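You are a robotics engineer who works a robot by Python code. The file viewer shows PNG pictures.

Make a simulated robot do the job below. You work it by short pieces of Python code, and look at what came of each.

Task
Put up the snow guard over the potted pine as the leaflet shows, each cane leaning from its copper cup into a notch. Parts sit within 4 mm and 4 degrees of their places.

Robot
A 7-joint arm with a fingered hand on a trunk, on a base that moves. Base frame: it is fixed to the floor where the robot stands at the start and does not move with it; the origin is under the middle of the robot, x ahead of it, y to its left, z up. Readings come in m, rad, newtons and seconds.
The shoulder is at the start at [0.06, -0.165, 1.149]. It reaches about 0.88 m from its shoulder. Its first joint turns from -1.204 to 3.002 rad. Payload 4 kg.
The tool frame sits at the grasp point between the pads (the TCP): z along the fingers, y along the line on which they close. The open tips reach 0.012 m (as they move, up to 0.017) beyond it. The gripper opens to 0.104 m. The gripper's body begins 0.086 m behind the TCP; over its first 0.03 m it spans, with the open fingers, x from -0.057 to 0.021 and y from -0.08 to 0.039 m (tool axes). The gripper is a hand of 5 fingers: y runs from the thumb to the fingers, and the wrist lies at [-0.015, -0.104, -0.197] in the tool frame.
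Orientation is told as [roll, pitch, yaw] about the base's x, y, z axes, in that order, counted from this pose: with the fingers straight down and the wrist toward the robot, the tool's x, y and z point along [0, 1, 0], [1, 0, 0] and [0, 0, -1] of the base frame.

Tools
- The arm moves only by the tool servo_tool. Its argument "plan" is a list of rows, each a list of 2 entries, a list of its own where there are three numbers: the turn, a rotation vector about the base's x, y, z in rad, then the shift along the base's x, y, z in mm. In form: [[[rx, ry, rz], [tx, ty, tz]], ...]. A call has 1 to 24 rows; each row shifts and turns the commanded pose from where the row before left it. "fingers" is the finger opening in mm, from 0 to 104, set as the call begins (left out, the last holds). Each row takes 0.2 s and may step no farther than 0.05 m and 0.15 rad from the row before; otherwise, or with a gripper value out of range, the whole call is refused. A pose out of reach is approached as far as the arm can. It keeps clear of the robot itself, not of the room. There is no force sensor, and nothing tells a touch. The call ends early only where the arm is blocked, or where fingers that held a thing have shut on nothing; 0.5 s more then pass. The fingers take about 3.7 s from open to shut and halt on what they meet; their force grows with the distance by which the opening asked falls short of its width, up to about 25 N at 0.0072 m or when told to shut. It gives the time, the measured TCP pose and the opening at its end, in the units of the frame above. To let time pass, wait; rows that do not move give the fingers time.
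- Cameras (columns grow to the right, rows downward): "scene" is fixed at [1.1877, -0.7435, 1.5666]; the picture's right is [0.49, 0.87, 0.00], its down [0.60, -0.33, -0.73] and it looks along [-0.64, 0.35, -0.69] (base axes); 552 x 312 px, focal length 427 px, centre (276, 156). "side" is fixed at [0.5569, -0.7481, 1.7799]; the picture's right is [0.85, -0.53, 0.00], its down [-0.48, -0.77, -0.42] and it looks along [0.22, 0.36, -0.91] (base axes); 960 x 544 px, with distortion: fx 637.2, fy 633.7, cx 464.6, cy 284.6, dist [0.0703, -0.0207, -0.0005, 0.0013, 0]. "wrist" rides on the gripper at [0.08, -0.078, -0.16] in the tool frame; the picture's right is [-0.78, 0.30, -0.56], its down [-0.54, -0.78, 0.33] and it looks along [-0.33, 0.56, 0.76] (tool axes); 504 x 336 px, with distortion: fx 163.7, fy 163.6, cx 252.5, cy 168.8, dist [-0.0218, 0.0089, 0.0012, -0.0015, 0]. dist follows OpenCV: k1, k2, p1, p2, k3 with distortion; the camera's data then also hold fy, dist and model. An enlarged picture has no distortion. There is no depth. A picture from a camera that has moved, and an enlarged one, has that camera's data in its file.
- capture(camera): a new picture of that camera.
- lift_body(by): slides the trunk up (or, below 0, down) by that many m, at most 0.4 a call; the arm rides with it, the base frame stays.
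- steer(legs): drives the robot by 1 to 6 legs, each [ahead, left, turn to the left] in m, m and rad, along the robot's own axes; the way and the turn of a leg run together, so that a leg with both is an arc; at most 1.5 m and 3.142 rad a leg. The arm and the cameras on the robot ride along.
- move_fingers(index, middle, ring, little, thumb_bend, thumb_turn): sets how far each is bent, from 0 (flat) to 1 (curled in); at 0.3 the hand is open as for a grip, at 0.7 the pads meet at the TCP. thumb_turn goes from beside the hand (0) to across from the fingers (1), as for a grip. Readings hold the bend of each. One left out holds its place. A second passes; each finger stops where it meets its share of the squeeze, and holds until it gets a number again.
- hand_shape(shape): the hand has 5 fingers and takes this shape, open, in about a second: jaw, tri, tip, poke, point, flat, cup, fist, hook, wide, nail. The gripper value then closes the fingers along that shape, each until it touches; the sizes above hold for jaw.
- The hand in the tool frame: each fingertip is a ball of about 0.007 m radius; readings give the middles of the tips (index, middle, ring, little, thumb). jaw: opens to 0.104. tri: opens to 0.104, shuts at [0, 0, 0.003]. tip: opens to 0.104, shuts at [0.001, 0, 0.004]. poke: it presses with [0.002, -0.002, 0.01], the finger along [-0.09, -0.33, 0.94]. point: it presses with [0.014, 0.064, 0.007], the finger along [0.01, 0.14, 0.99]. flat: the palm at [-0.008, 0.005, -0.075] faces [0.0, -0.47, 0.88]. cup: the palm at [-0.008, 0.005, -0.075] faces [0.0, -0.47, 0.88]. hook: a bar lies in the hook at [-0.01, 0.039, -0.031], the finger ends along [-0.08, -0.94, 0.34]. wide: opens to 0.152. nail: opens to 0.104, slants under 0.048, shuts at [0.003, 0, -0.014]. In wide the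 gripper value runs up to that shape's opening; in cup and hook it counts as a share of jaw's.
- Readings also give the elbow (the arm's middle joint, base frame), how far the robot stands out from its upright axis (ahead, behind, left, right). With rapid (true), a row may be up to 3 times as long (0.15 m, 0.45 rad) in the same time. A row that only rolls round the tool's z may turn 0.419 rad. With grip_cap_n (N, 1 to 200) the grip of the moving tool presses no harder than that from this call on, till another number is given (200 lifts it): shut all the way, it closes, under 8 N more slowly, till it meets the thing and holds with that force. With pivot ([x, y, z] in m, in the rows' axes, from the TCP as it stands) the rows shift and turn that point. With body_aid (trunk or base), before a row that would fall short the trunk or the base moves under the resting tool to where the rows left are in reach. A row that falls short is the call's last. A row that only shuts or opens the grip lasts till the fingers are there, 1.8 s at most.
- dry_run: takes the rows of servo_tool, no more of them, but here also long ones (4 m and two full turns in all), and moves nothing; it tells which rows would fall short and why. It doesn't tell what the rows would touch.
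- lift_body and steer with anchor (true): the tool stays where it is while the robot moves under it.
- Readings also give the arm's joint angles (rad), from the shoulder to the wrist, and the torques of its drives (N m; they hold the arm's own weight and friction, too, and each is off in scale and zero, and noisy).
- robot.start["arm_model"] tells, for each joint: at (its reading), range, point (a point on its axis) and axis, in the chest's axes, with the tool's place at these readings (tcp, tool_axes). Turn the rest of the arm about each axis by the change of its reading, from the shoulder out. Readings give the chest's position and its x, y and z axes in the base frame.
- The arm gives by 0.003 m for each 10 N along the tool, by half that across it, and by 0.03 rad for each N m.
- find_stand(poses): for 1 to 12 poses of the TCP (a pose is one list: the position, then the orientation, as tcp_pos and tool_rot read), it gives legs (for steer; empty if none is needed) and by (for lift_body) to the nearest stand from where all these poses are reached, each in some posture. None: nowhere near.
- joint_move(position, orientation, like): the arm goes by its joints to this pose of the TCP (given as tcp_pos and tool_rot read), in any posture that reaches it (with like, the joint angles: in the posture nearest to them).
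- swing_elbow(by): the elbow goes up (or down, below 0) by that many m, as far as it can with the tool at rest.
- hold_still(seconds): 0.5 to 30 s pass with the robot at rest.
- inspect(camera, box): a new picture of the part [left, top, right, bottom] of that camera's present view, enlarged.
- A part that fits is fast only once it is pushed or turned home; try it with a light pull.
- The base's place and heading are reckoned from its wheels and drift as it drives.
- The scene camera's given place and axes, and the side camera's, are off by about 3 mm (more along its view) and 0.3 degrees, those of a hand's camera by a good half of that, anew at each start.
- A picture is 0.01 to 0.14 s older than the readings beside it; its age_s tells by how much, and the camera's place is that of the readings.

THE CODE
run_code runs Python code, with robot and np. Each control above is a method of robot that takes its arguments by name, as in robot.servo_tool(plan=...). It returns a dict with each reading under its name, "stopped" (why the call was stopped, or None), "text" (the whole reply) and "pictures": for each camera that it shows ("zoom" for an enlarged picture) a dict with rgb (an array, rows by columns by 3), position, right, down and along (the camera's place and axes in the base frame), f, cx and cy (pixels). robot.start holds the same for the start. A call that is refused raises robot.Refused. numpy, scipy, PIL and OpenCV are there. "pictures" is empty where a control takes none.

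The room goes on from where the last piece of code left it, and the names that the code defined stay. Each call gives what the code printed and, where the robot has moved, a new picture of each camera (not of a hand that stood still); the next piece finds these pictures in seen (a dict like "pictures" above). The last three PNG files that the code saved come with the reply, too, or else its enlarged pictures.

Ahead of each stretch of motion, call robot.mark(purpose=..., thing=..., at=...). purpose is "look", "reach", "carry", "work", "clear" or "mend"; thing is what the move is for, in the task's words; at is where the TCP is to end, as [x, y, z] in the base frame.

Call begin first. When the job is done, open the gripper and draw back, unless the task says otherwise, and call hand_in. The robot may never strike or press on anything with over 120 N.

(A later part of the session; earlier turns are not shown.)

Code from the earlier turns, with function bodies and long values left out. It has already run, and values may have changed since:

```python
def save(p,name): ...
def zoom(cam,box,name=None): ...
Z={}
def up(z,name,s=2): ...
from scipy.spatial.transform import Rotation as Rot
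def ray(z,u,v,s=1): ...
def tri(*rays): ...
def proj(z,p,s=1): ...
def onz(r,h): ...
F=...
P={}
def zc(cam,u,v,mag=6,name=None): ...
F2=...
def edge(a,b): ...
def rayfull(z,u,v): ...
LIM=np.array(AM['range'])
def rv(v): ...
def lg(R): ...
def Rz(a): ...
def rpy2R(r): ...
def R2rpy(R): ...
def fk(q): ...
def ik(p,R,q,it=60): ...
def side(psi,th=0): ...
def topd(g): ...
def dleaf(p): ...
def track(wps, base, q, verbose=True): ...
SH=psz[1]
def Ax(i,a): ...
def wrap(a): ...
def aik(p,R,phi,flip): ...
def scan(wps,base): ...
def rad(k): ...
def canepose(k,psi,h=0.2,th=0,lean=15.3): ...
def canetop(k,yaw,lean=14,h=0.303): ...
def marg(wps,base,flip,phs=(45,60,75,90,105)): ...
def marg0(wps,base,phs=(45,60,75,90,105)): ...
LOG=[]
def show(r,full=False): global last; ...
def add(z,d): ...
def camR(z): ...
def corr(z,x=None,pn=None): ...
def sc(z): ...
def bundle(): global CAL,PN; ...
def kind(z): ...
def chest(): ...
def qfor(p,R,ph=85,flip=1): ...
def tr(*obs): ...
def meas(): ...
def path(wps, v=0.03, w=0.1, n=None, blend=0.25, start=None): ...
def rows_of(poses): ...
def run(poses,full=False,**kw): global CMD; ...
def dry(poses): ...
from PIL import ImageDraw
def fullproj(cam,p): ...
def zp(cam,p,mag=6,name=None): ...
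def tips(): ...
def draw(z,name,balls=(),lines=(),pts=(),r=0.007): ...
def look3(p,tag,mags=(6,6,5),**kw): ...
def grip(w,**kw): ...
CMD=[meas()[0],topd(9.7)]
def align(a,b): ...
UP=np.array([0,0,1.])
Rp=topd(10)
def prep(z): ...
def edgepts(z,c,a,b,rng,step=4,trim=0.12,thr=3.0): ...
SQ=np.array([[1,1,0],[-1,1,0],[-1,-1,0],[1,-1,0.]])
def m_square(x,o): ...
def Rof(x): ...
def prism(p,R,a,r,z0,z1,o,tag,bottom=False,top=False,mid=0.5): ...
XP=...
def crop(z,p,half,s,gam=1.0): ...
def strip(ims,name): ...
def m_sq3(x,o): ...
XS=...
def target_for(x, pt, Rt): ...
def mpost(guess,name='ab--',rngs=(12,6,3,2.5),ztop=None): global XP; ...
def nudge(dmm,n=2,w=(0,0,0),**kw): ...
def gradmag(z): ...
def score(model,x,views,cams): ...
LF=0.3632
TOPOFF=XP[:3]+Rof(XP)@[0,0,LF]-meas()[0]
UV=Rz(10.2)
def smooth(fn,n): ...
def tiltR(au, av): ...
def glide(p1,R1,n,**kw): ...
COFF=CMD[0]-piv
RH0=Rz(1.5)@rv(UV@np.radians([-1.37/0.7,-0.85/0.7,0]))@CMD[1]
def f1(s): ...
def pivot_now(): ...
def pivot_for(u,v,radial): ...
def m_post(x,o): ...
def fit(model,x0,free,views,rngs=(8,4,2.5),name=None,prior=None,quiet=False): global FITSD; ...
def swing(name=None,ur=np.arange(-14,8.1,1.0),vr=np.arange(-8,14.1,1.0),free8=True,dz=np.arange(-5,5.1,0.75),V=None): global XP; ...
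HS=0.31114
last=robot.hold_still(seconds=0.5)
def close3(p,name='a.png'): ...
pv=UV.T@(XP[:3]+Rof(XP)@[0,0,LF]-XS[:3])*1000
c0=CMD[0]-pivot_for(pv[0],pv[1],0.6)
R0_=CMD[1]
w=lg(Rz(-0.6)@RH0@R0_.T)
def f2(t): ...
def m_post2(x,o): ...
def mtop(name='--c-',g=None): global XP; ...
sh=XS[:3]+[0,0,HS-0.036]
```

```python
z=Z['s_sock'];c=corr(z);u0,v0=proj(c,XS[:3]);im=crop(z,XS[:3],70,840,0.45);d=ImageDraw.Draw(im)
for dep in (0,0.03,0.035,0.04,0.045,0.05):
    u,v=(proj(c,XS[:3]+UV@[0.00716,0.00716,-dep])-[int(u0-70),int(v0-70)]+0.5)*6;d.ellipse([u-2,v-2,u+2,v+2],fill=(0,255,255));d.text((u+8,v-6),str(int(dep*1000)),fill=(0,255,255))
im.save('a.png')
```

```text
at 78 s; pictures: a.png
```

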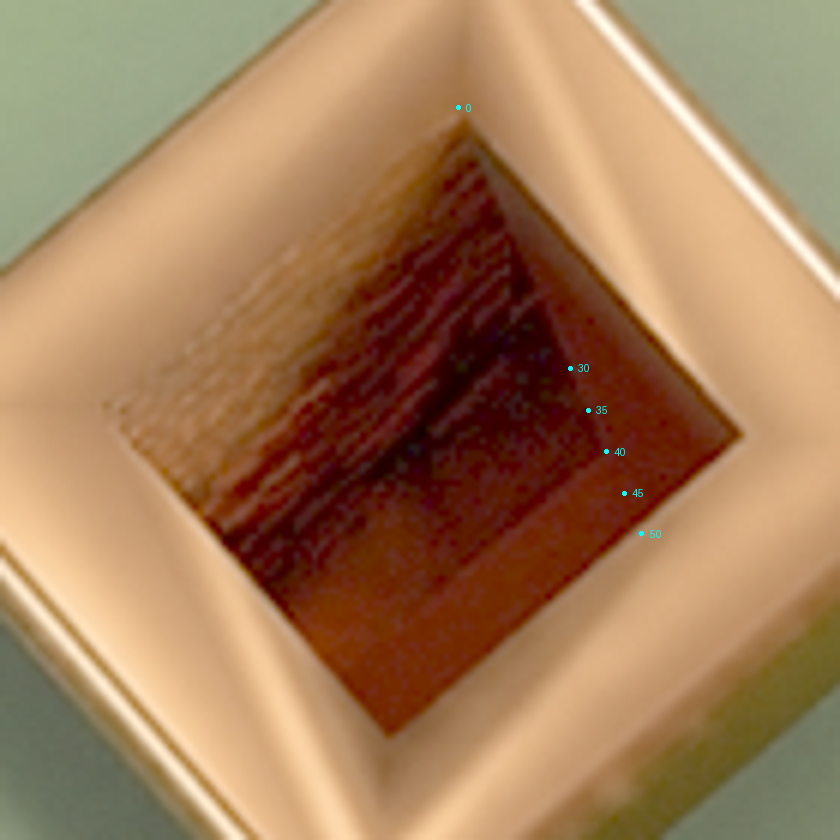

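```python
r=glide(CMD[0]+[0,0,0.0085],CMD[1],4)
Z['h_c']=zp('scene',sh,6);draw(Z['h_c'],'b.png',pts=[sh+UV@[0.0067,-0.0067,-d] for d in (0,0.004,0.009)])
```

```text
stopped None t 79.1 tcp [0.5843, -0.4614, 1.1761] rot [0.0, -0.05, 0.173] w 0.0047
  q [1.99, 1.435, -1.319, 1.848, 1.63, -1.522, 0.271] tau [7.88, -2.03, 5.54, -1.39, -0.17, 0.85, -0.02] elb [0.2356, -0.6012, 1.1826]
  rows 4 err mm [-1.2  1.3  0.6] mrad [ 0.  -1.   5.8]
at 79 s; pictures: scene, wrist, side, b.png
```

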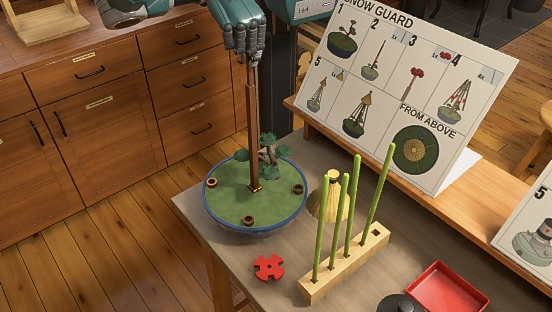

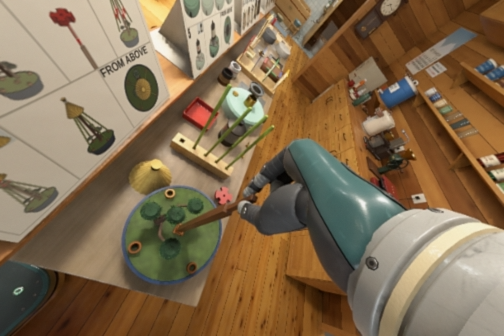

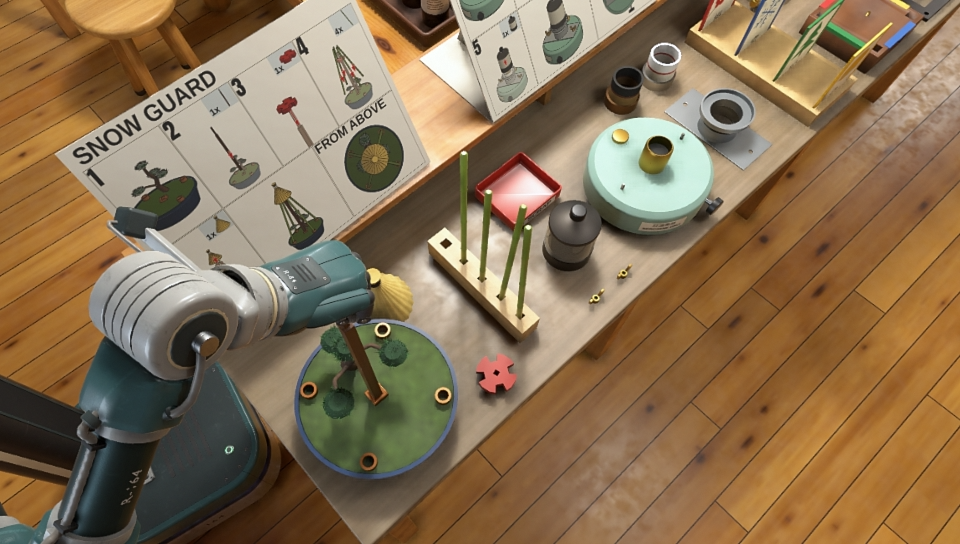

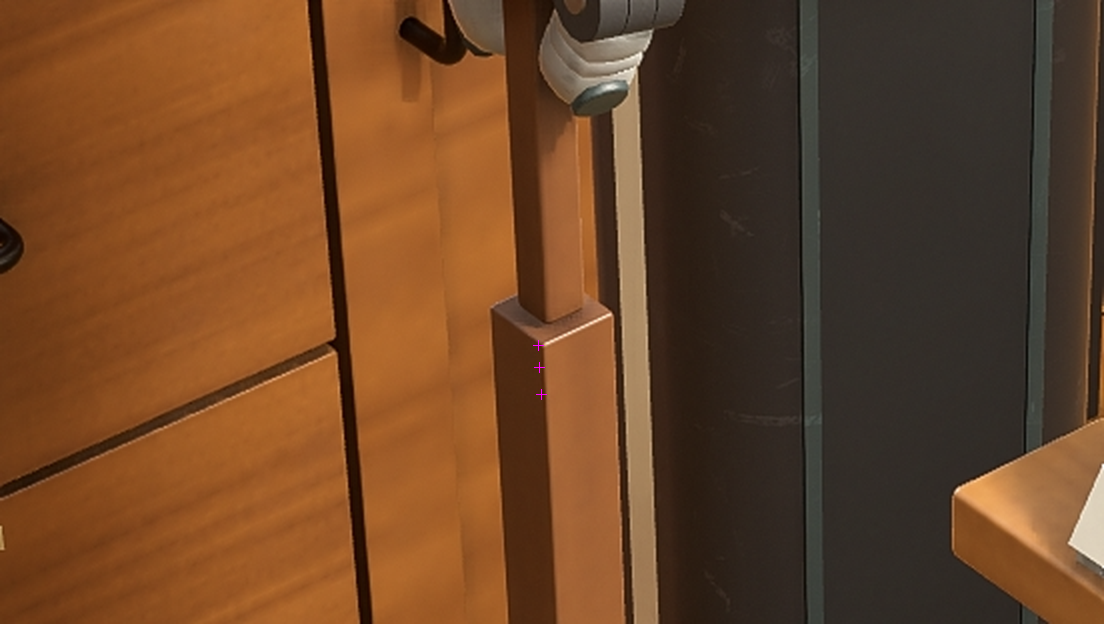

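```python
pa=CMD[0].copy()
r=glide(pa+[-0.0015,-0.0016,-0.0155],CMD[1],8,grip_cap_n=12)
Z['h_c']=zp('scene',sh,6);draw(Z['h_c'],'a.png',pts=[sh+UV@[0.0067,-0.0067,-d] for d in (0,0.004,0.009)])
Z['g15']=zp('wrist',meas()[0],6,'b.png')
zt=meas()[0][2]
if not r['stopped']:
    r=glide([pa[0],pa[1]-0.0005,zt+0.0045],CMD[1],6)
    Z['h_c']=zp('scene',sh,6);draw(Z['h_c'],'c.png',pts=[sh+UV@[0.0067,-0.0067,-d] for d in (0,0.004,0.009)])
```

```text
stopped None t 81.1 tcp [0.5824, -0.4639, 1.1627] rot [0.001, -0.053, 0.171] w 0.0044
  q [1.963, 1.466, -1.325, 1.874, 1.625, -1.487, 0.264] tau [5.44, -2.14, 3.68, -1.05, -0.09, 0.25, -0.03] elb [0.2283, -0.6028, 1.1709]
  rows 8 err mm [-1.6  0.4  2.7] mrad [ 1.5 -3.8  3.8]
stopped None t 82.4 tcp [0.5854, -0.4624, 1.1669] rot [-0.002, -0.05, 0.17] w 0.0042
  q [1.967, 1.45, -1.319, 1.862, 1.625, -1.501, 0.269] tau [7.78, -2.5, 5.59, -1.31, -0.18, 0.84, 0.05] elb [0.2333, -0.5979, 1.1761]
  rows 6 err mm [-0.1  0.8 -0.3] mrad [-1.9 -1.4  2.7]
at 82 s; pictures: scene, wrist, side, a.png, b.png, c.png
```

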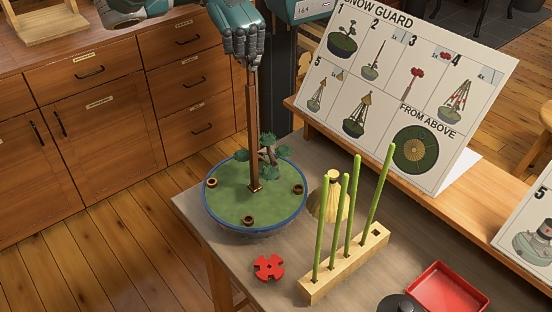

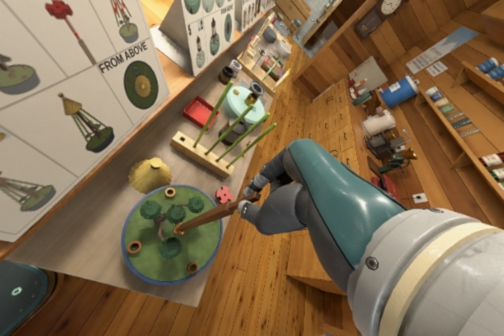

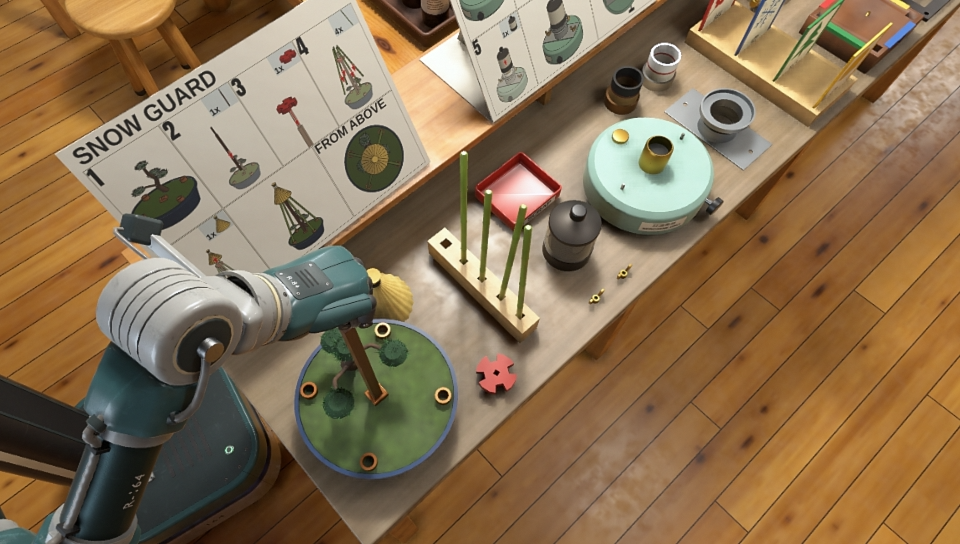

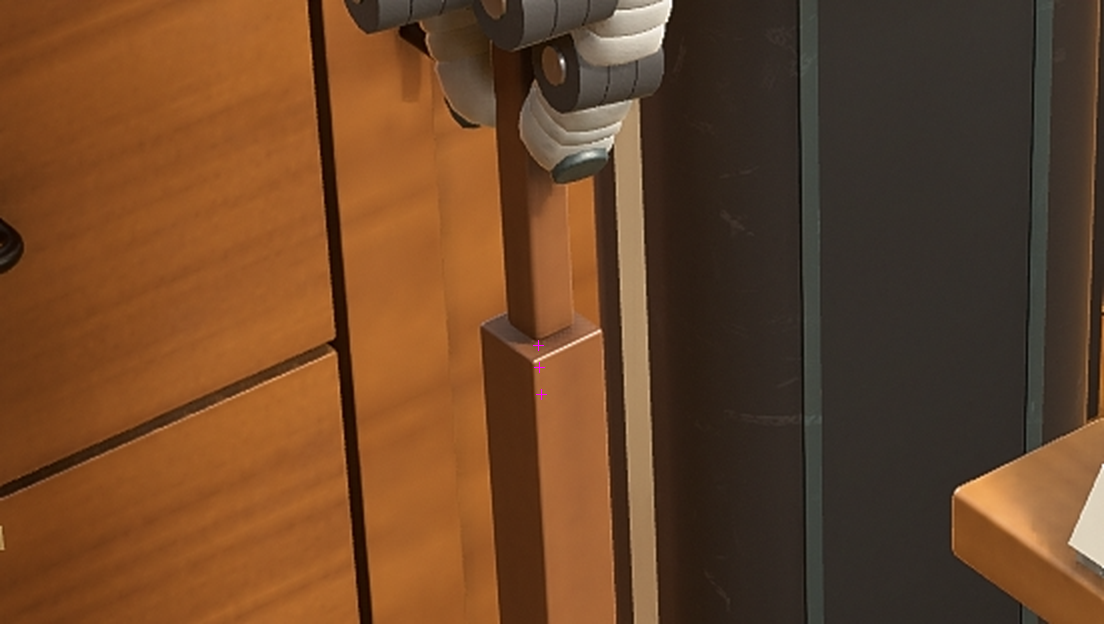

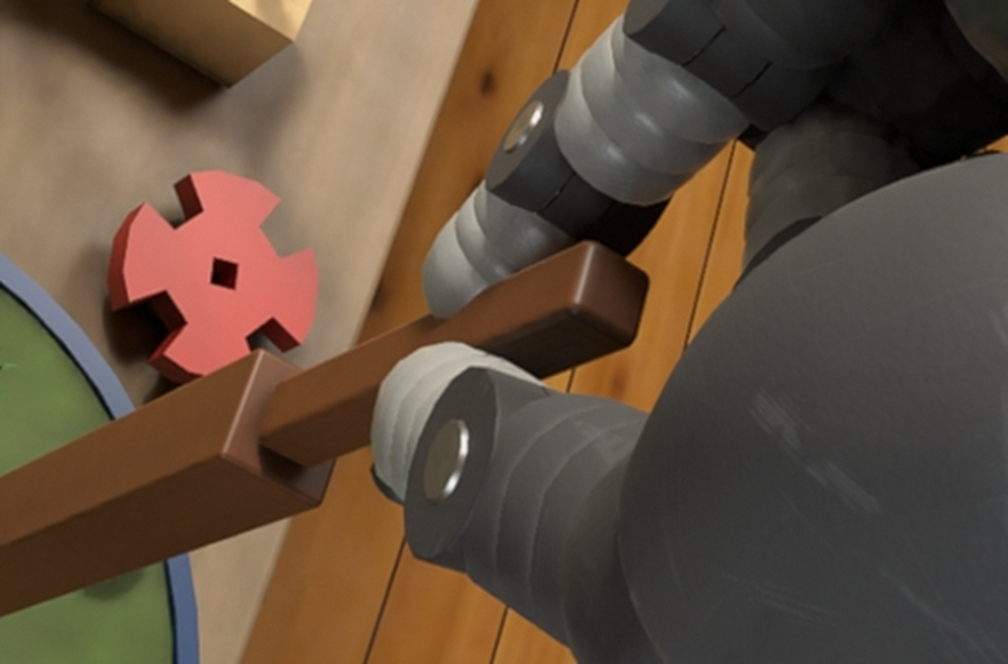

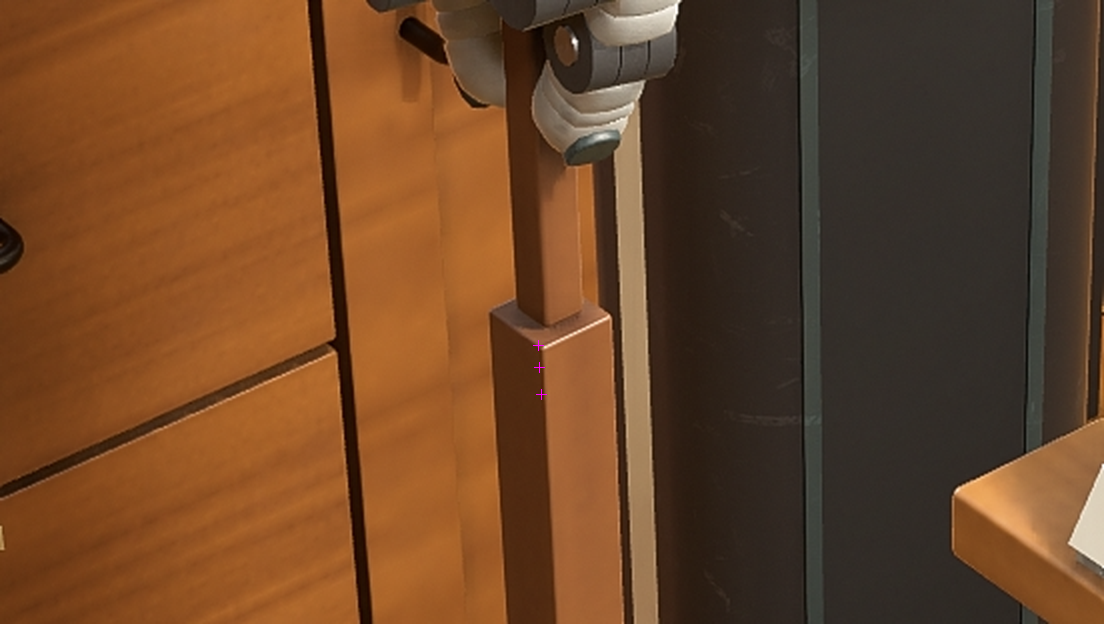

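```python
r=glide(CMD[0]+[-0.0005,0,-0.0042],CMD[1],3)
robot.mark(purpose='clear',thing='post',at=[0.585,-0.463,1.215])
r=grip(22)
r=run(path([(CMD[0]+[0,0,0.035],CMD[1]),([0.60,-0.475,1.218],topd(12))],v=0.02))
def swivel(l):
    tb=np.array(l['chest position']);Rb=Rot.from_matrix(np.array(l['chest axes']).T).as_matrix()
    ps=fk(np.array(l['joint angles']))[2];n=ps[5]-SH;n/=np.linalg.norm(n);dn=np.array([0,0,-1.]);dn-=n*(dn@n);dn/=np.linalg.norm(dn);e=ps[3]-SH
    return np.degrees(np.arctan2(e@np.cross(dn,n),e@dn))
print([(l['tcp_pos'],round(swivel(l))) for l in LOG[::3]])
def m_peg(x,o):
    R=Rof(x);E=prism(x[:3],R,x[6],x[7],0.045,x[8]-0.002,o,'b');E.update(prism(x[:3],R,x[10],0.0008,x[8]+0.003,x[9],o,'p',top=True));return E
def mpeg(g,name='ab--',free=[0,1,2,3,4,5],rngs=(16,8,4,2.5)):
    V=[zp('side',g[:3]+[0,0,0.345],8),zp('scene',g[:3]+[0,0,0.345],6),zp('side',P['sock']+[0,0,0.02],9),zp('scene',P['sock']+[0,0,0.02],8)]
    x=fit(m_peg,g,free,V,rngs=rngs,name=name);top=x[:3]+Rof(x)@[0,0,x[9]]
    print('foot uvz',(UV.T@(x[:3]-XS[:3])*1000).round(2),'tilt',np.degrees(x[3:5]).round(2),'yaw',np.degrees(x[5]).round(2),'top',(top*1000).round(2),x[6:]*1000);return x,top,V
XG,PTOP,V=mpeg(np.r_[XS[:3]-[0,0,0.04],0,0,XS[3],XP[6:8],HS,0.373,0.008],free=[0,1,3,4,5,9,10])
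```

```text
stopped None t 83.3 tcp [0.5842, -0.4613, 1.1633] rot [0.0, -0.051, 0.172] w 0.0043
  q [1.962, 1.457, -1.321, 1.873, 1.623, -1.491, 0.271] tau [6.4, -1.72, 5.07, -0.97, -0.19, 0.66, 0.05] elb [0.2299, -0.5995, 1.1772]
  rows 3 err mm [-0.8  1.9  0.3] mrad [ 0.2 -2.   4.8]
stopped None t 84.8 tcp [0.5845, -0.463, 1.1624] rot [0.0, -0.05, 0.171] w 0.022
  q [1.96, 1.457, -1.323, 1.871, 1.623, -1.491, 0.269] tau [7.36, -2.01, 5.37, -1.19, -0.21, 0.87, 0.04] elb [0.2299, -0.5995, 1.1772]
  tips [[0.0, 0.019, 0.0039], [-0.0077, -0.0038, -0.0481], [-0.0249, -0.007, -0.0564], [-0.0372, -0.0081, -0.0639], [-0.0003, -0.0182, 0.003]] bend [0.6, 0.94, 0.96, 0.98, 0.61, 1.0] base [0.1196, -0.0983, -0.002] chest [0.122, -0.1036, 1.1488] [[1.0, -0.0018, -0.0014], [0.0018, 1.0, 0.0039], [0.0014, -0.0039, 1.0]]
  rows 1 err mm [-0.5  0.2 -0.6] mrad [ 0.  -1.   3.8]
stopped None t 86.5 tcp [0.5995, -0.4758, 1.2181] rot [-0.002, -0.005, 0.208] w 0.022
  q [2.098, 1.311, -1.358, 1.642, 1.665, -1.635, 0.164] tau [8.21, -3.55, 4.89, -0.49, -0.2, 0.94, 0.07] elb [0.2723, -0.5886, 1.2093]
  rows 6 err mm [-0.5 -0.8  0.1] mrad [-0.9 -5.3 -1.4]
[([0.5229, -0.4322, 1.1992], 85), ([0.8096, -0.2877, 1.0908], 85), ([0.8071, -0.286, 1.1812], 82), ([0.7938, -0.3017, 1.1475], 82), ([0.5855, -0.4626, 1.2138], 62), ([0.6153, -0.4851, 1.2123], 64), ([0.632, -0.496, 1.2075], 65), ([0.5855, -0.462, 1.1714], 67), ([0.5854, -0.4624, 1.1669], 67), ([0.5995, -0.4758, 1.2181], 64)]
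  fit n 755 med 0.13 inl 0.95
foot uvz [ -0.09  -0.18 -40.  ] tilt [-0.11 -0.08] yaw 10.3 top [ 582.29 -460.45 1182.27] [ 13.9685   0.7    311.14   373.6307   7.8158]
at 86 s; pictures: scene, wrist, side, a.png, b.png
```

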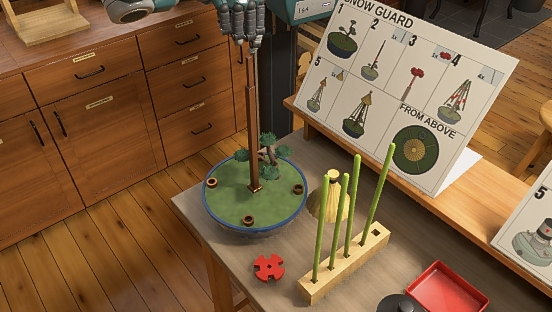

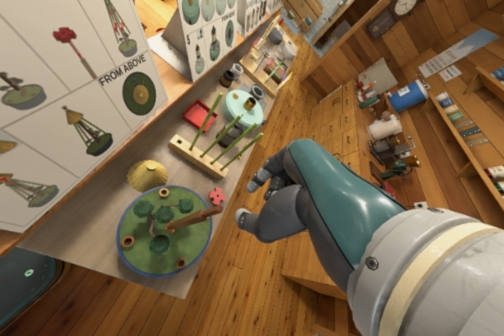

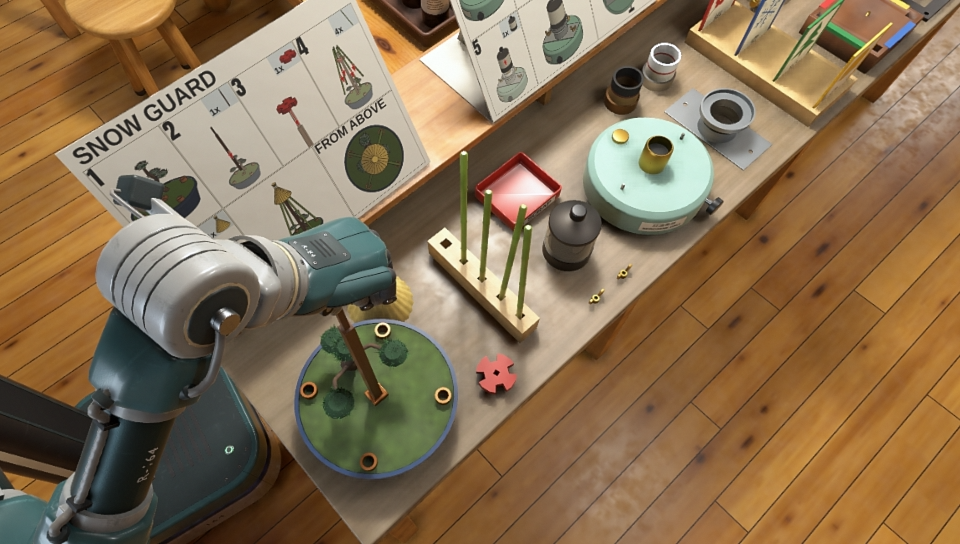

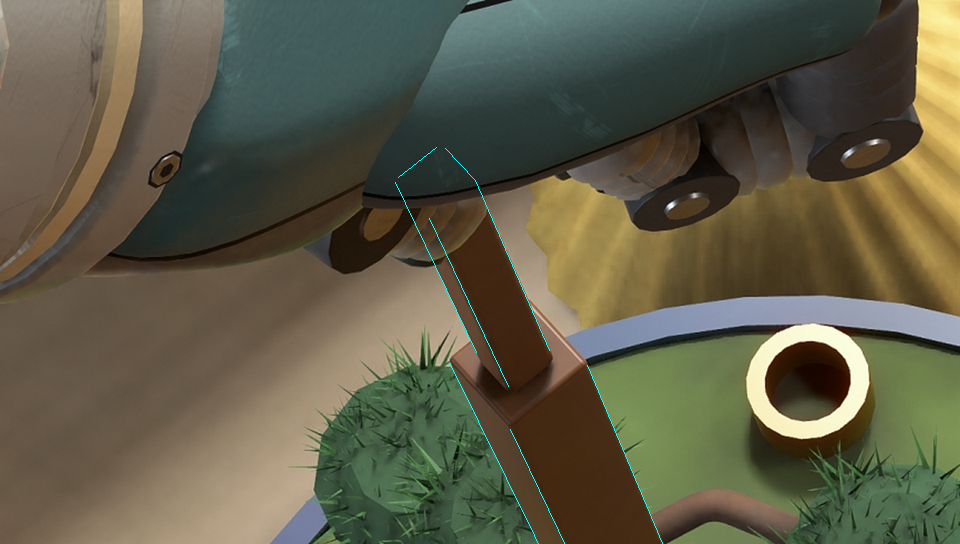

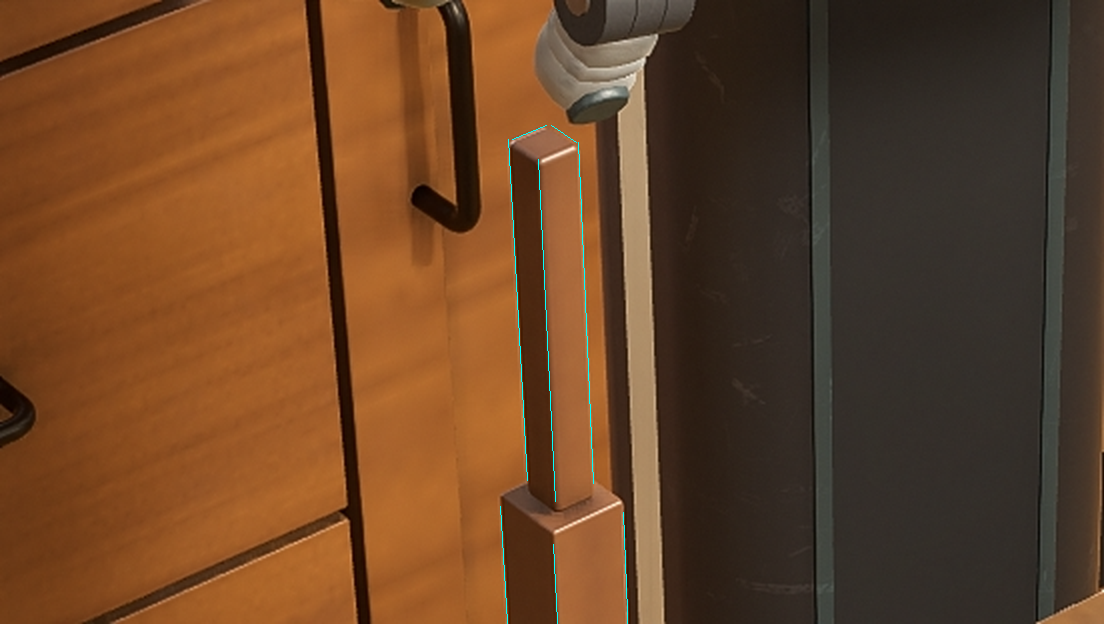

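```python
def segd(a,b,c,d):
    u=b-a;v=d-c;w=a-c;A=u@u+1e-12;B=u@v;Cc=v@v+1e-12;D=u@w;E=v@w;den=A*Cc-B*B
    s=np.clip((B*E-Cc*D)/den,0,1) if den>1e-14 else 0
    t=np.clip((B*s+E)/Cc,0,1);s=np.clip((B*t-D)/A,0,1);return np.linalg.norm(w+s*u-t*v)
for k in ['treetop','tree2','tree3','tree4','c1b','c2b','c3b','c4b']: P[k]=tr(*F[k])[0];print(k,P[k])
A_=np.array
OB={'post':(XS[:3],PTOP,0.01),'cap':(P['captop']-[0,0,0.01],P['captop']-[0,0,0.02],0.013),'cap2':(P['captop']-[0,0,0.085],P['captop']-[0,0,0.086],0.045)}
for k in ['treetop','tree2','tree3','tree4']: OB[k]=(P[k],P[k]+[0,0,1e-4],0.023)
for i in '1234': OB['c'+i]=(P['c%sb'%i],P['c%stop'%i],0.005)
def body(q,wd):
    tb,Rb=chest();p,R,ps,ax=fk(q);p=Rb@p+tb;R=Rb@R;ps=ps@Rb.T+tb;T=lambda *v:p+R@A_(v);h=wd/2+0.007
    return {'upper':(ps[1],ps[3],0.065),'fore':(ps[3],ps[5],0.055),'wrist':(ps[5]-Rb@ax[5]*0.02,ps[5]+Rb@ax[5]*0.02,0.055),'neck':(ps[5],T(-0.015,-0.045,-0.118),0.04),
     'palm':(T(-0.035,-0.01,-0.09),T(0.0,-0.01,-0.09),0.025),'knuck':(T(-0.04,0.022,-0.055),T(0.005,0.022,-0.06),0.02),'cam':(T(0.085,-0.085,-0.17),T(0.03,-0.085,-0.17),0.027),
     'thumb':(T(0,-h,0.003),T(0,-0.03-h*0.5,-0.05),0.011),'thenar':(T(0,-0.03-h*0.4,-0.055),T(0,-0.04,-0.09),0.018),'index':(T(0.006,h,0.003),T(0.012,0.035+h*0.45,-0.025),0.009)}
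def check(poses,wd=0.02,skip=(),top=5,q=None,parts=None):
    tb,Rb=chest();q=np.array(last['joint angles']) if q is None else q;best={};mm=(9,)
    for i,(p,R) in enumerate(poses):
        q,ok=ik(Rb.T@(p-tb),Rb.T@R,q)
        if not ok: print('ik fails at',i)
        m=np.minimum(q-LIM[:,0],LIM[:,1]-q);mm=min(mm,(round(float(m.min()),2),int(m.argmin())+1,i))
        for bn,(a,b,r) in body(q,wd).items():
            if parts and bn not in parts: continue
            for on,(c,d,r2) in OB.items():
                if on in skip: continue
                best[bn,on]=min(best.get((bn,on),(9,)),(round(float(segd(a,b,c,d)-r-r2),3),i))
            best[bn,'leaf']=min(best.get((bn,'leaf'),(9,)),(round(float(min(dleaf(a+(b-a)*s-[0,0,0.007]) for s in np.linspace(0,1,6))-r),3),i))
    print('rows',len(poses),'margin',mm,'q end',q.round(2),'elbow',body(q,wd)['fore'][0].round(3));print(sorted((v,k) for k,v in best.items())[:top]);return q
# how well does the model foresee the elbow?  (the post's carry)
l0=[l for l in LOG if l['time']==24.3][0]
qq=check(path([([0.8105,-0.288,1.235],Rp),([0.745,-0.335,1.25],Rp),([0.69,-0.505,1.25],Rp),([0.60,-0.52,1.24],Rp),([0.583,-0.4614,1.222],Rp)],v=0.023,start=(A_(l0['tcp_pos']),Rp)),q=A_(l0['joint angles']),top=0)
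for k in ['k%d'%i for i in range(1,9)]+['n%d'%i for i in range(1,9)]+['h_N','h_E','h_S','h_W']: P[k]=tr(*F2[k])[0]
CC=np.mean([P['k%d'%i] for i in range(1,9)],0);print(CC);edge('n6','n1');edge('n5','n2')
print('thick',tr(('s_col',564,415),('c_col',270,404)),tr(('s_col',476,436),('c_col',257,318)))
Rc=topd(27)
psC=path([([0.75,-0.56,1.19],topd(27)),([0.765,-0.545,0.98],Rc),([CC[0],CC[1]-0.004,0.86],Rc),([CC[0],CC[1],0.808],Rc)],v=0.035,blend=0.45)
qq=check(psC,0.08,top=9)
```

```text
treetop [ 0.5778 -0.4216  0.9734]
tree2 [ 0.5677 -0.3776  0.9109]
tree3 [ 0.629  -0.447   0.9303]
tree4 [ 0.5305 -0.4629  0.9085]
c1b [ 0.8188 -0.3307  0.8245]
c2b [ 0.8267 -0.3763  0.8257]
c3b [ 0.8348 -0.4205  0.8244]
c4b [ 0.8423 -0.4646  0.8236]
rows 23 margin (0.31, 6, 18) q end [ 2.1   1.33 -1.33  1.7   1.66 -1.67  0.24] elbow [ 0.265 -0.59   1.204]
[]
[ 0.7613 -0.5198  0.8044]
n6 n1 38.18 70.4
n5 n2 38.11 70.3
thick (array([ 0.7599, -0.5521,  0.7938]), np.float64(0.06)) (array([ 0.7428, -0.5462,  0.7935]), np.float64(0.26))
rows 18 margin (0.39, 6, 0) q end [ 1.22  1.01 -1.44  0.96  1.95 -0.8  -0.75] elbow [ 0.366 -0.543  1.083]
[((0.012, 17), ('cam', 'tree3')), ((0.026, 0), ('thumb', 'post')), ((0.027, 16), ('index', 'c4')), ((0.031, 16), ('cam', 'post')), ((0.042, 17), ('cam', 'treetop')), ((0.043, 17), ('fore', 'post')), ((0.05, 16), ('knuck', 'c4')), ((0.055, 17), ('index', 'c3')), ((0.059, 0), ('index', 'post'))]
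at 86 s; pictures: none, as the robot has not moved
```

```python
robot.mark(purpose='reach',thing='notched collar',at=[float(CC[0]),float(CC[1]),0.807])
show(robot.hand_shape(shape='tri'))
psC=path([([0.75,-0.56,1.19],topd(27)),([0.765,-0.545,0.98],Rc),([CC[0],CC[1]-0.004,0.88],Rc),([CC[0],CC[1]-0.001,0.84],Rc)],v=0.035,blend=0.45)
t=dry(psC)
if 'every row' in t:
    r=run(psC,1,fingers=78)
    p,R=meas();campos=p+R@[0.08,-0.078,-0.16]
    Z['k1_w']=zp('wrist',CC,4);draw(Z['k1_w'],'a.png',balls=tips()[[0,1,4]],pts=[P['k%d'%i] for i in range(1,9)])
    z=zp('scene',(campos+p)/2-[0,0,0.03],2.4);draw(z,'b.png',pts=[campos,campos-[0,0,0.033]])
    XG,PTOP,V=mpeg(XG,name='c---',free=[0,1,3,4,5,9,10],rngs=(6,3,2.5))
```

```text
stopped None t 87.4 tcp [0.599, -0.476, 1.2183] rot [-0.004, -0.005, 0.208] w 0.0949
  q [2.1, 1.311, -1.358, 1.642, 1.665, -1.637, 0.164] tau [8.95, -3.48, 5.03, -0.77, -0.13, 0.89, 0.03] elb [0.2723, -0.5886, 1.2093]
17 every row is in reach
stopped None t 91.2 tcp [0.7598, -0.5188, 0.8405] rot [-0.003, -0.001, 0.467] w 0.0762
  q [1.283, 1.066, -1.449, 1.061, 1.89, -0.831, -0.656] tau [14.67, 6.61, 5.63, 0.86, 0.23, 0.79, 0.07] elb [0.3551, -0.553, 1.0957]
  tips [[0.0086, 0.0463, 0.0045], [-0.0092, 0.0458, 0.0047], [-0.025, -0.007, -0.0562], [-0.0362, -0.0084, -0.0613], [-0.0001, -0.0471, 0.0035]] bend [0.4, 0.4, 0.95, 0.96, 0.41, 0.99] base [0.1196, -0.0983, -0.002] chest [0.1239, -0.1045, 1.1493] [[1.0, -0.0018, -0.0026], [0.0018, 1.0, 0.004], [0.0026, -0.004, 1.0]]
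  rows 17 err mm [-1.5  2.   0.5] mrad [-2.2 -2.2 -4.2]
  fit n 758 med 0.12 inl 0.95
foot uvz [ -0.09  -0.18 -40.  ] tilt [-0.11 -0.08] yaw 10.32 top [ 582.29 -460.44 1181.32] [ 13.9685   0.7    311.14   372.6789   7.809 ]
at 91 s; pictures: scene, wrist, side, a.png, b.png, c.png
```

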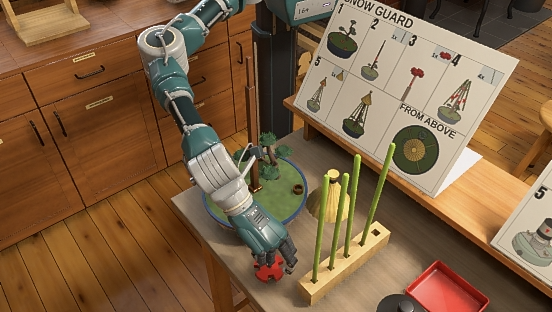

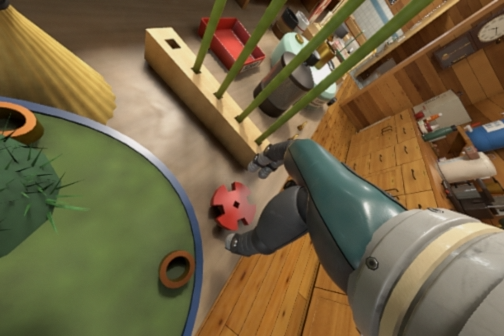

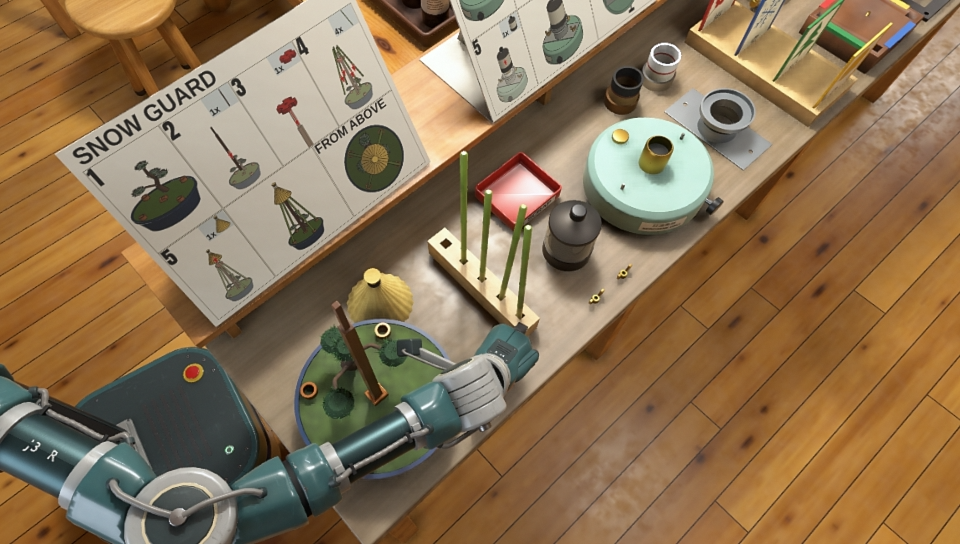

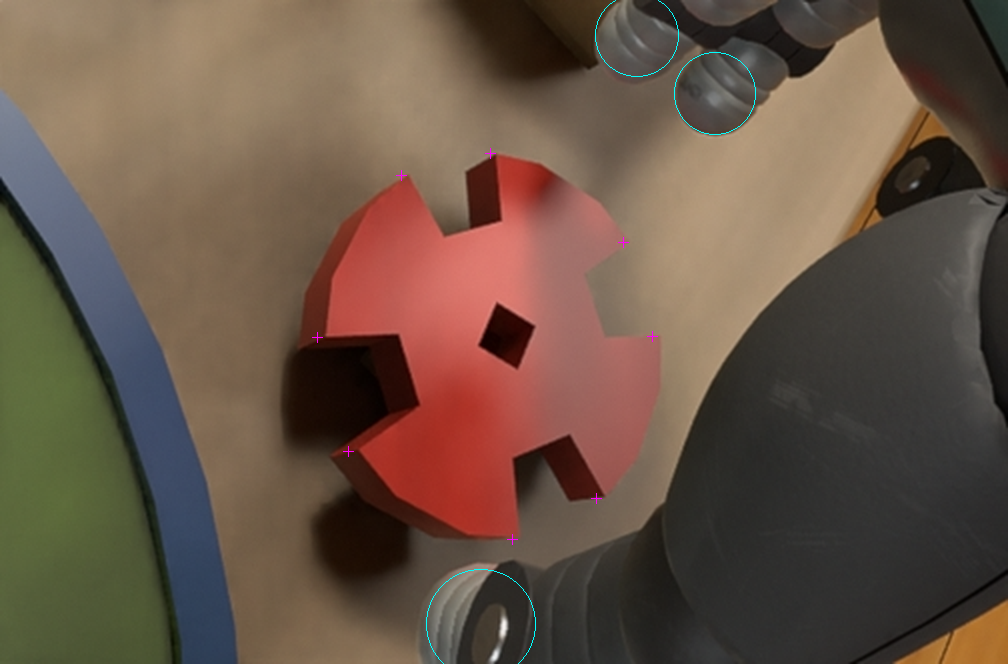

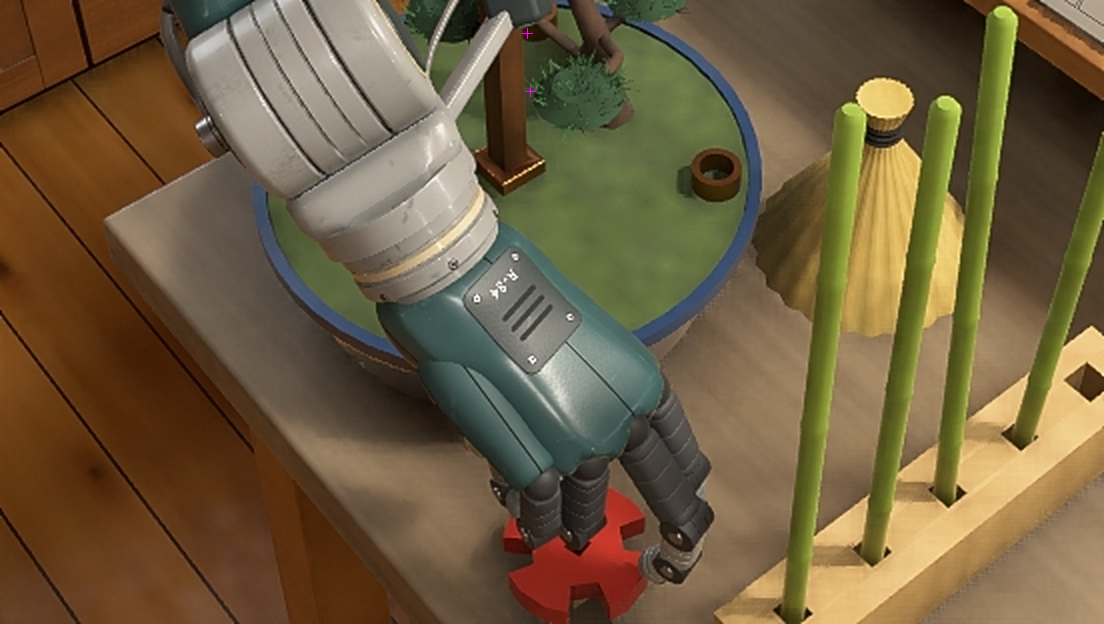

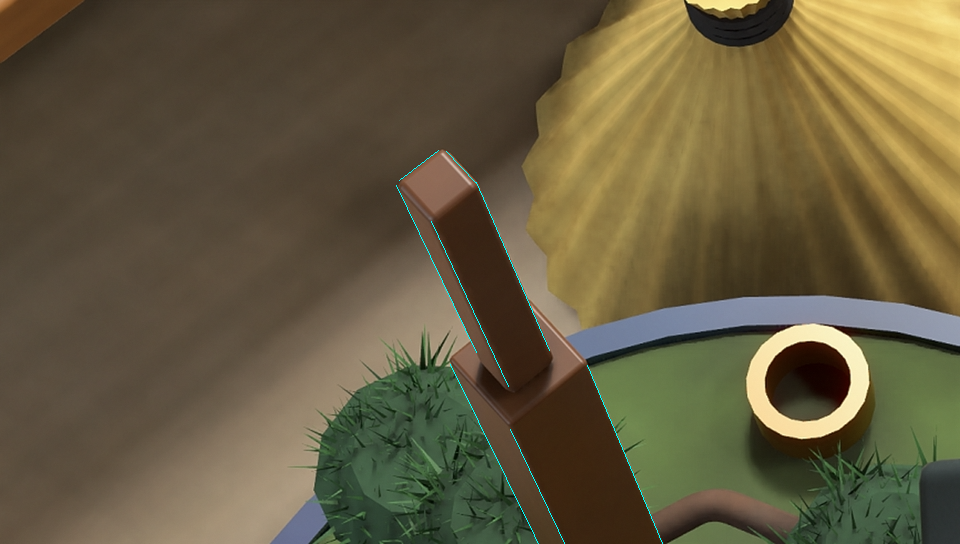

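```python
def collar_pts(x):
    rf,wf,R_,wm,hh=x[6:11];a0=np.arcsin(wm/R_);out=[]
    for k in range(4):
        M=Rz(45+90*k)
        out+=[M@[rf,-wf,0],M@[rf,wf,0]]+[M@[R_*np.cos(a),R_*np.sin(a),0] for a in np.linspace(a0,np.pi/2-a0,4)]
    return np.array(out),SQ*hh/2
def m_col(x,o):
    R=Rof(x);pts,h=collar_pts(x);ol=R.T@(o-x[:3]);E={};n=len(pts);T=lambda v:x[:3]+R@v;dz=A_([0,0,-x[11]])
    for i in range(n):
        a,b=pts[i],pts[(i+1)%n];E['t',i]=(T(a),T(b),1);nr=A_([b[1]-a[1],a[0]-b[0],0]);nr/=np.linalg.norm(nr);v=(ol-a)/np.linalg.norm(ol-a)
        if nr@v>0.2 and i%6 in (2,3,4): E['b',i]=(T(a+dz),T(b+dz),1)
    for i in range(4): E['h',i]=(T(h[i]),T(h[(i+1)%4]),1)
    return E
XC0=fit(m_col,np.r_[CC,0,0,np.radians(25.3),0.0191,0.006,0.0323,0.009,0.0083,0.0107],list(range(12)),[Z['s_col'],Z['c_col']],rngs=(4,2.5,2),name='a-')
print(XC0[:3],np.degrees(XC0[3:6]),XC0[6:]*1000)
g=XC0.copy();g[:3]=onz(ray(corr(Z['k1_w']),507,335,2),XC0[2])
XCw=fit(m_col,g,list(range(6)),[Z['k1_w']],rngs=(4,2.5,2),name='b')
print(XCw[:3],np.degrees(XCw[3:6]),FITSD*1000)
z=zp('scene',campos-[0,0,0.03],4);draw(z,'c.png',pts=[campos,campos-[0,0,0.035]])
```

```text
fit n 537 med 0.2 inl 0.82
[ 0.7613 -0.5198  0.8049] [-0.094  -0.0874 25.3213] [19.0396  5.9547 32.4437  8.9907  8.4804 11.9249]
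  fit n 203 med 0.2 inl 0.88
[ 0.7627 -0.5204  0.8041] [-0.1782 -0.1332 25.3673] [0.0924 0.0402 0.1792 2.507  2.7143 1.1259]
at 91 s; pictures: a.png, b.png, c.png
```

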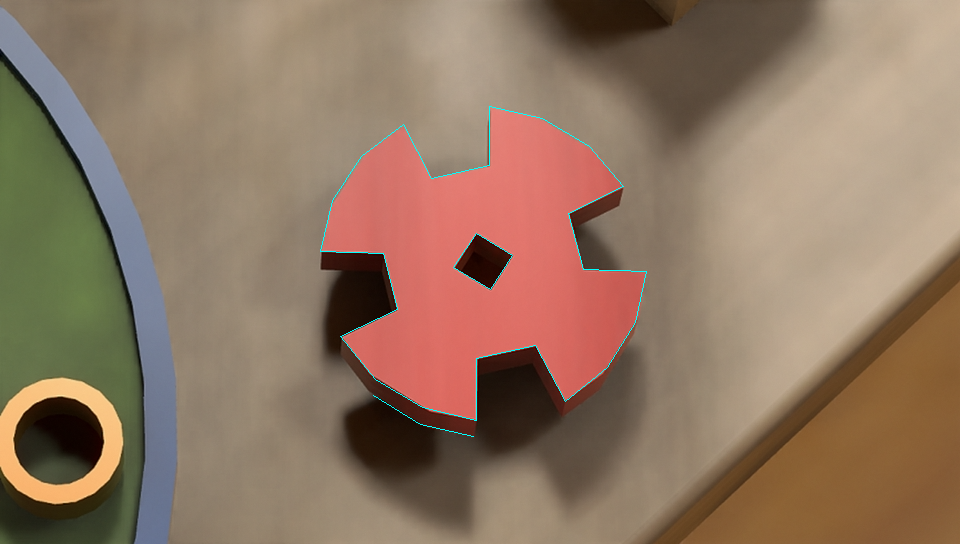

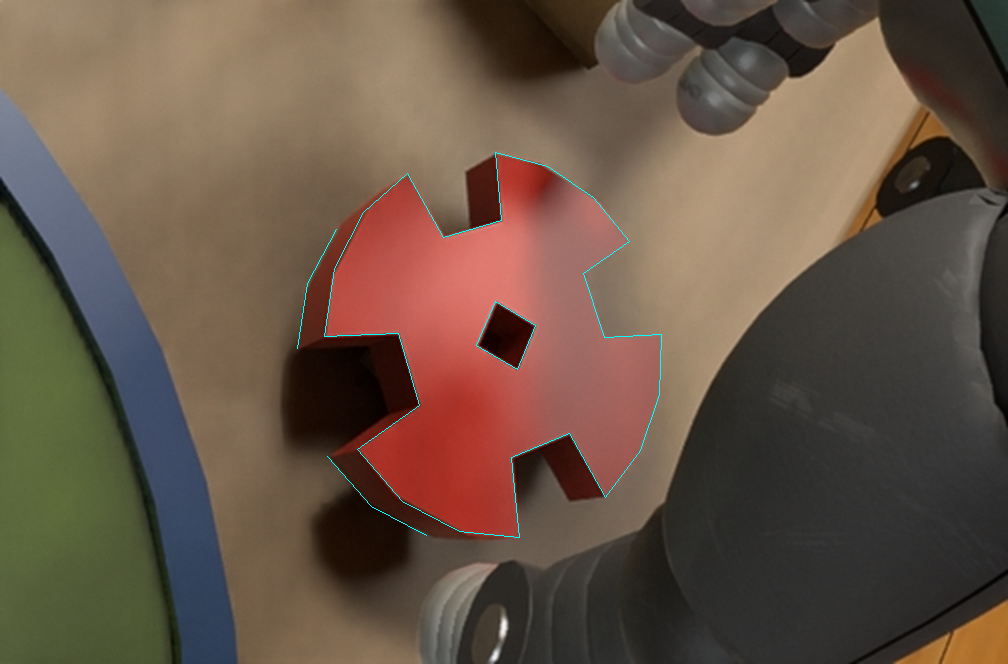

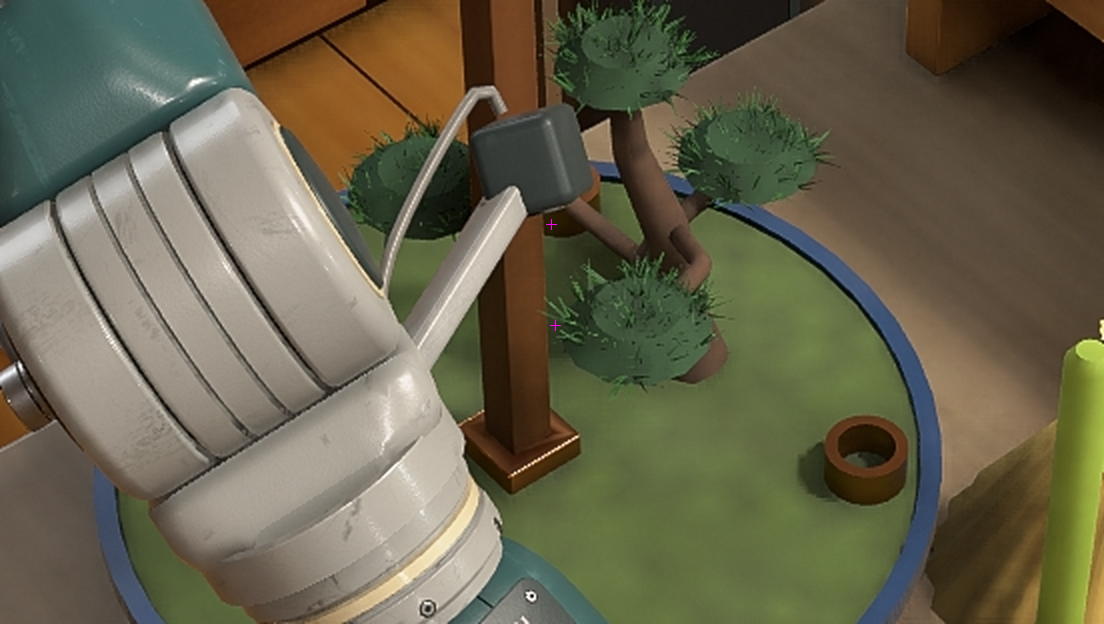

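```python
pg=A_([0.7626+0.001,-0.5204-0.0014,0.8027]);Rc=topd(26)
r=run(path([(pg+[0,0,0.015],Rc),(pg,Rc)],n=6))
p,R=meas();print('collar in tool',R.T@(XCw[:3]-p))
if np.linalg.norm((XCw[:3]-p)[:2])<0.003 and not r['stopped']:
    r=grip(0,grip_cap_n=6)
Z['k2_w']=zp('wrist',CC,3.5)
XCw=fit(m_col,XCw,list(range(6)),[Z['k2_w']],rngs=(10,5,2.5,2),name='a');print(XCw[:3],np.degrees(XCw[3:6]))
Z['k2_c']=zp('scene',CC,5,'b.png')
```

```text
stopped None t 92.8 tcp [0.7634, -0.5215, 0.8026] rot [0.0, -0.002, 0.453] w 0.0762
  q [1.206, 1.016, -1.424, 0.983, 1.918, -0.784, -0.714] tau [14.72, 6.89, 5.45, 0.59, 0.35, 0.76, 0.01] elb [0.3611, -0.5431, 1.0809]
  rows 6 err mm [-0.2  0.3 -0.1] mrad [ 0.9 -1.8 -0.8]
collar in tool [ 0.0012 -0.0001 -0.0015]
stopped None t 94.3 tcp [0.7634, -0.5214, 0.8027] rot [0.002, -0.002, 0.457] w 0.0588
  q [1.206, 1.018, -1.424, 0.983, 1.918, -0.784, -0.712] tau [14.9, 6.86, 5.21, 0.34, 0.29, 0.64, 0.02] elb [0.3611, -0.5431, 1.0809]
  tips [[0.009, 0.0371, 0.004], [-0.0093, 0.038, 0.0039], [-0.0258, -0.0067, -0.0601], [-0.036, -0.0071, -0.0659], [-0.0003, -0.037, 0.003]] bend [0.47, 0.47, 0.98, 0.99, 0.48, 0.99] base [0.1196, -0.0983, -0.002] chest [0.1239, -0.1044, 1.1493] [[1.0, -0.0018, -0.0027], [0.0018, 1.0, 0.0039], [0.0027, -0.0039, 1.0]]
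  rows 1 err mm [-0.2  0.4  0. ] mrad [ 2.7 -0.9  3.2]
  fit n 163 med 0.16 inl 0.9
[ 0.7631 -0.5206  0.8035] [-0.0044 -0.1788 25.59  ]
at 94 s; pictures: scene, wrist, side, a.png, b.png
```

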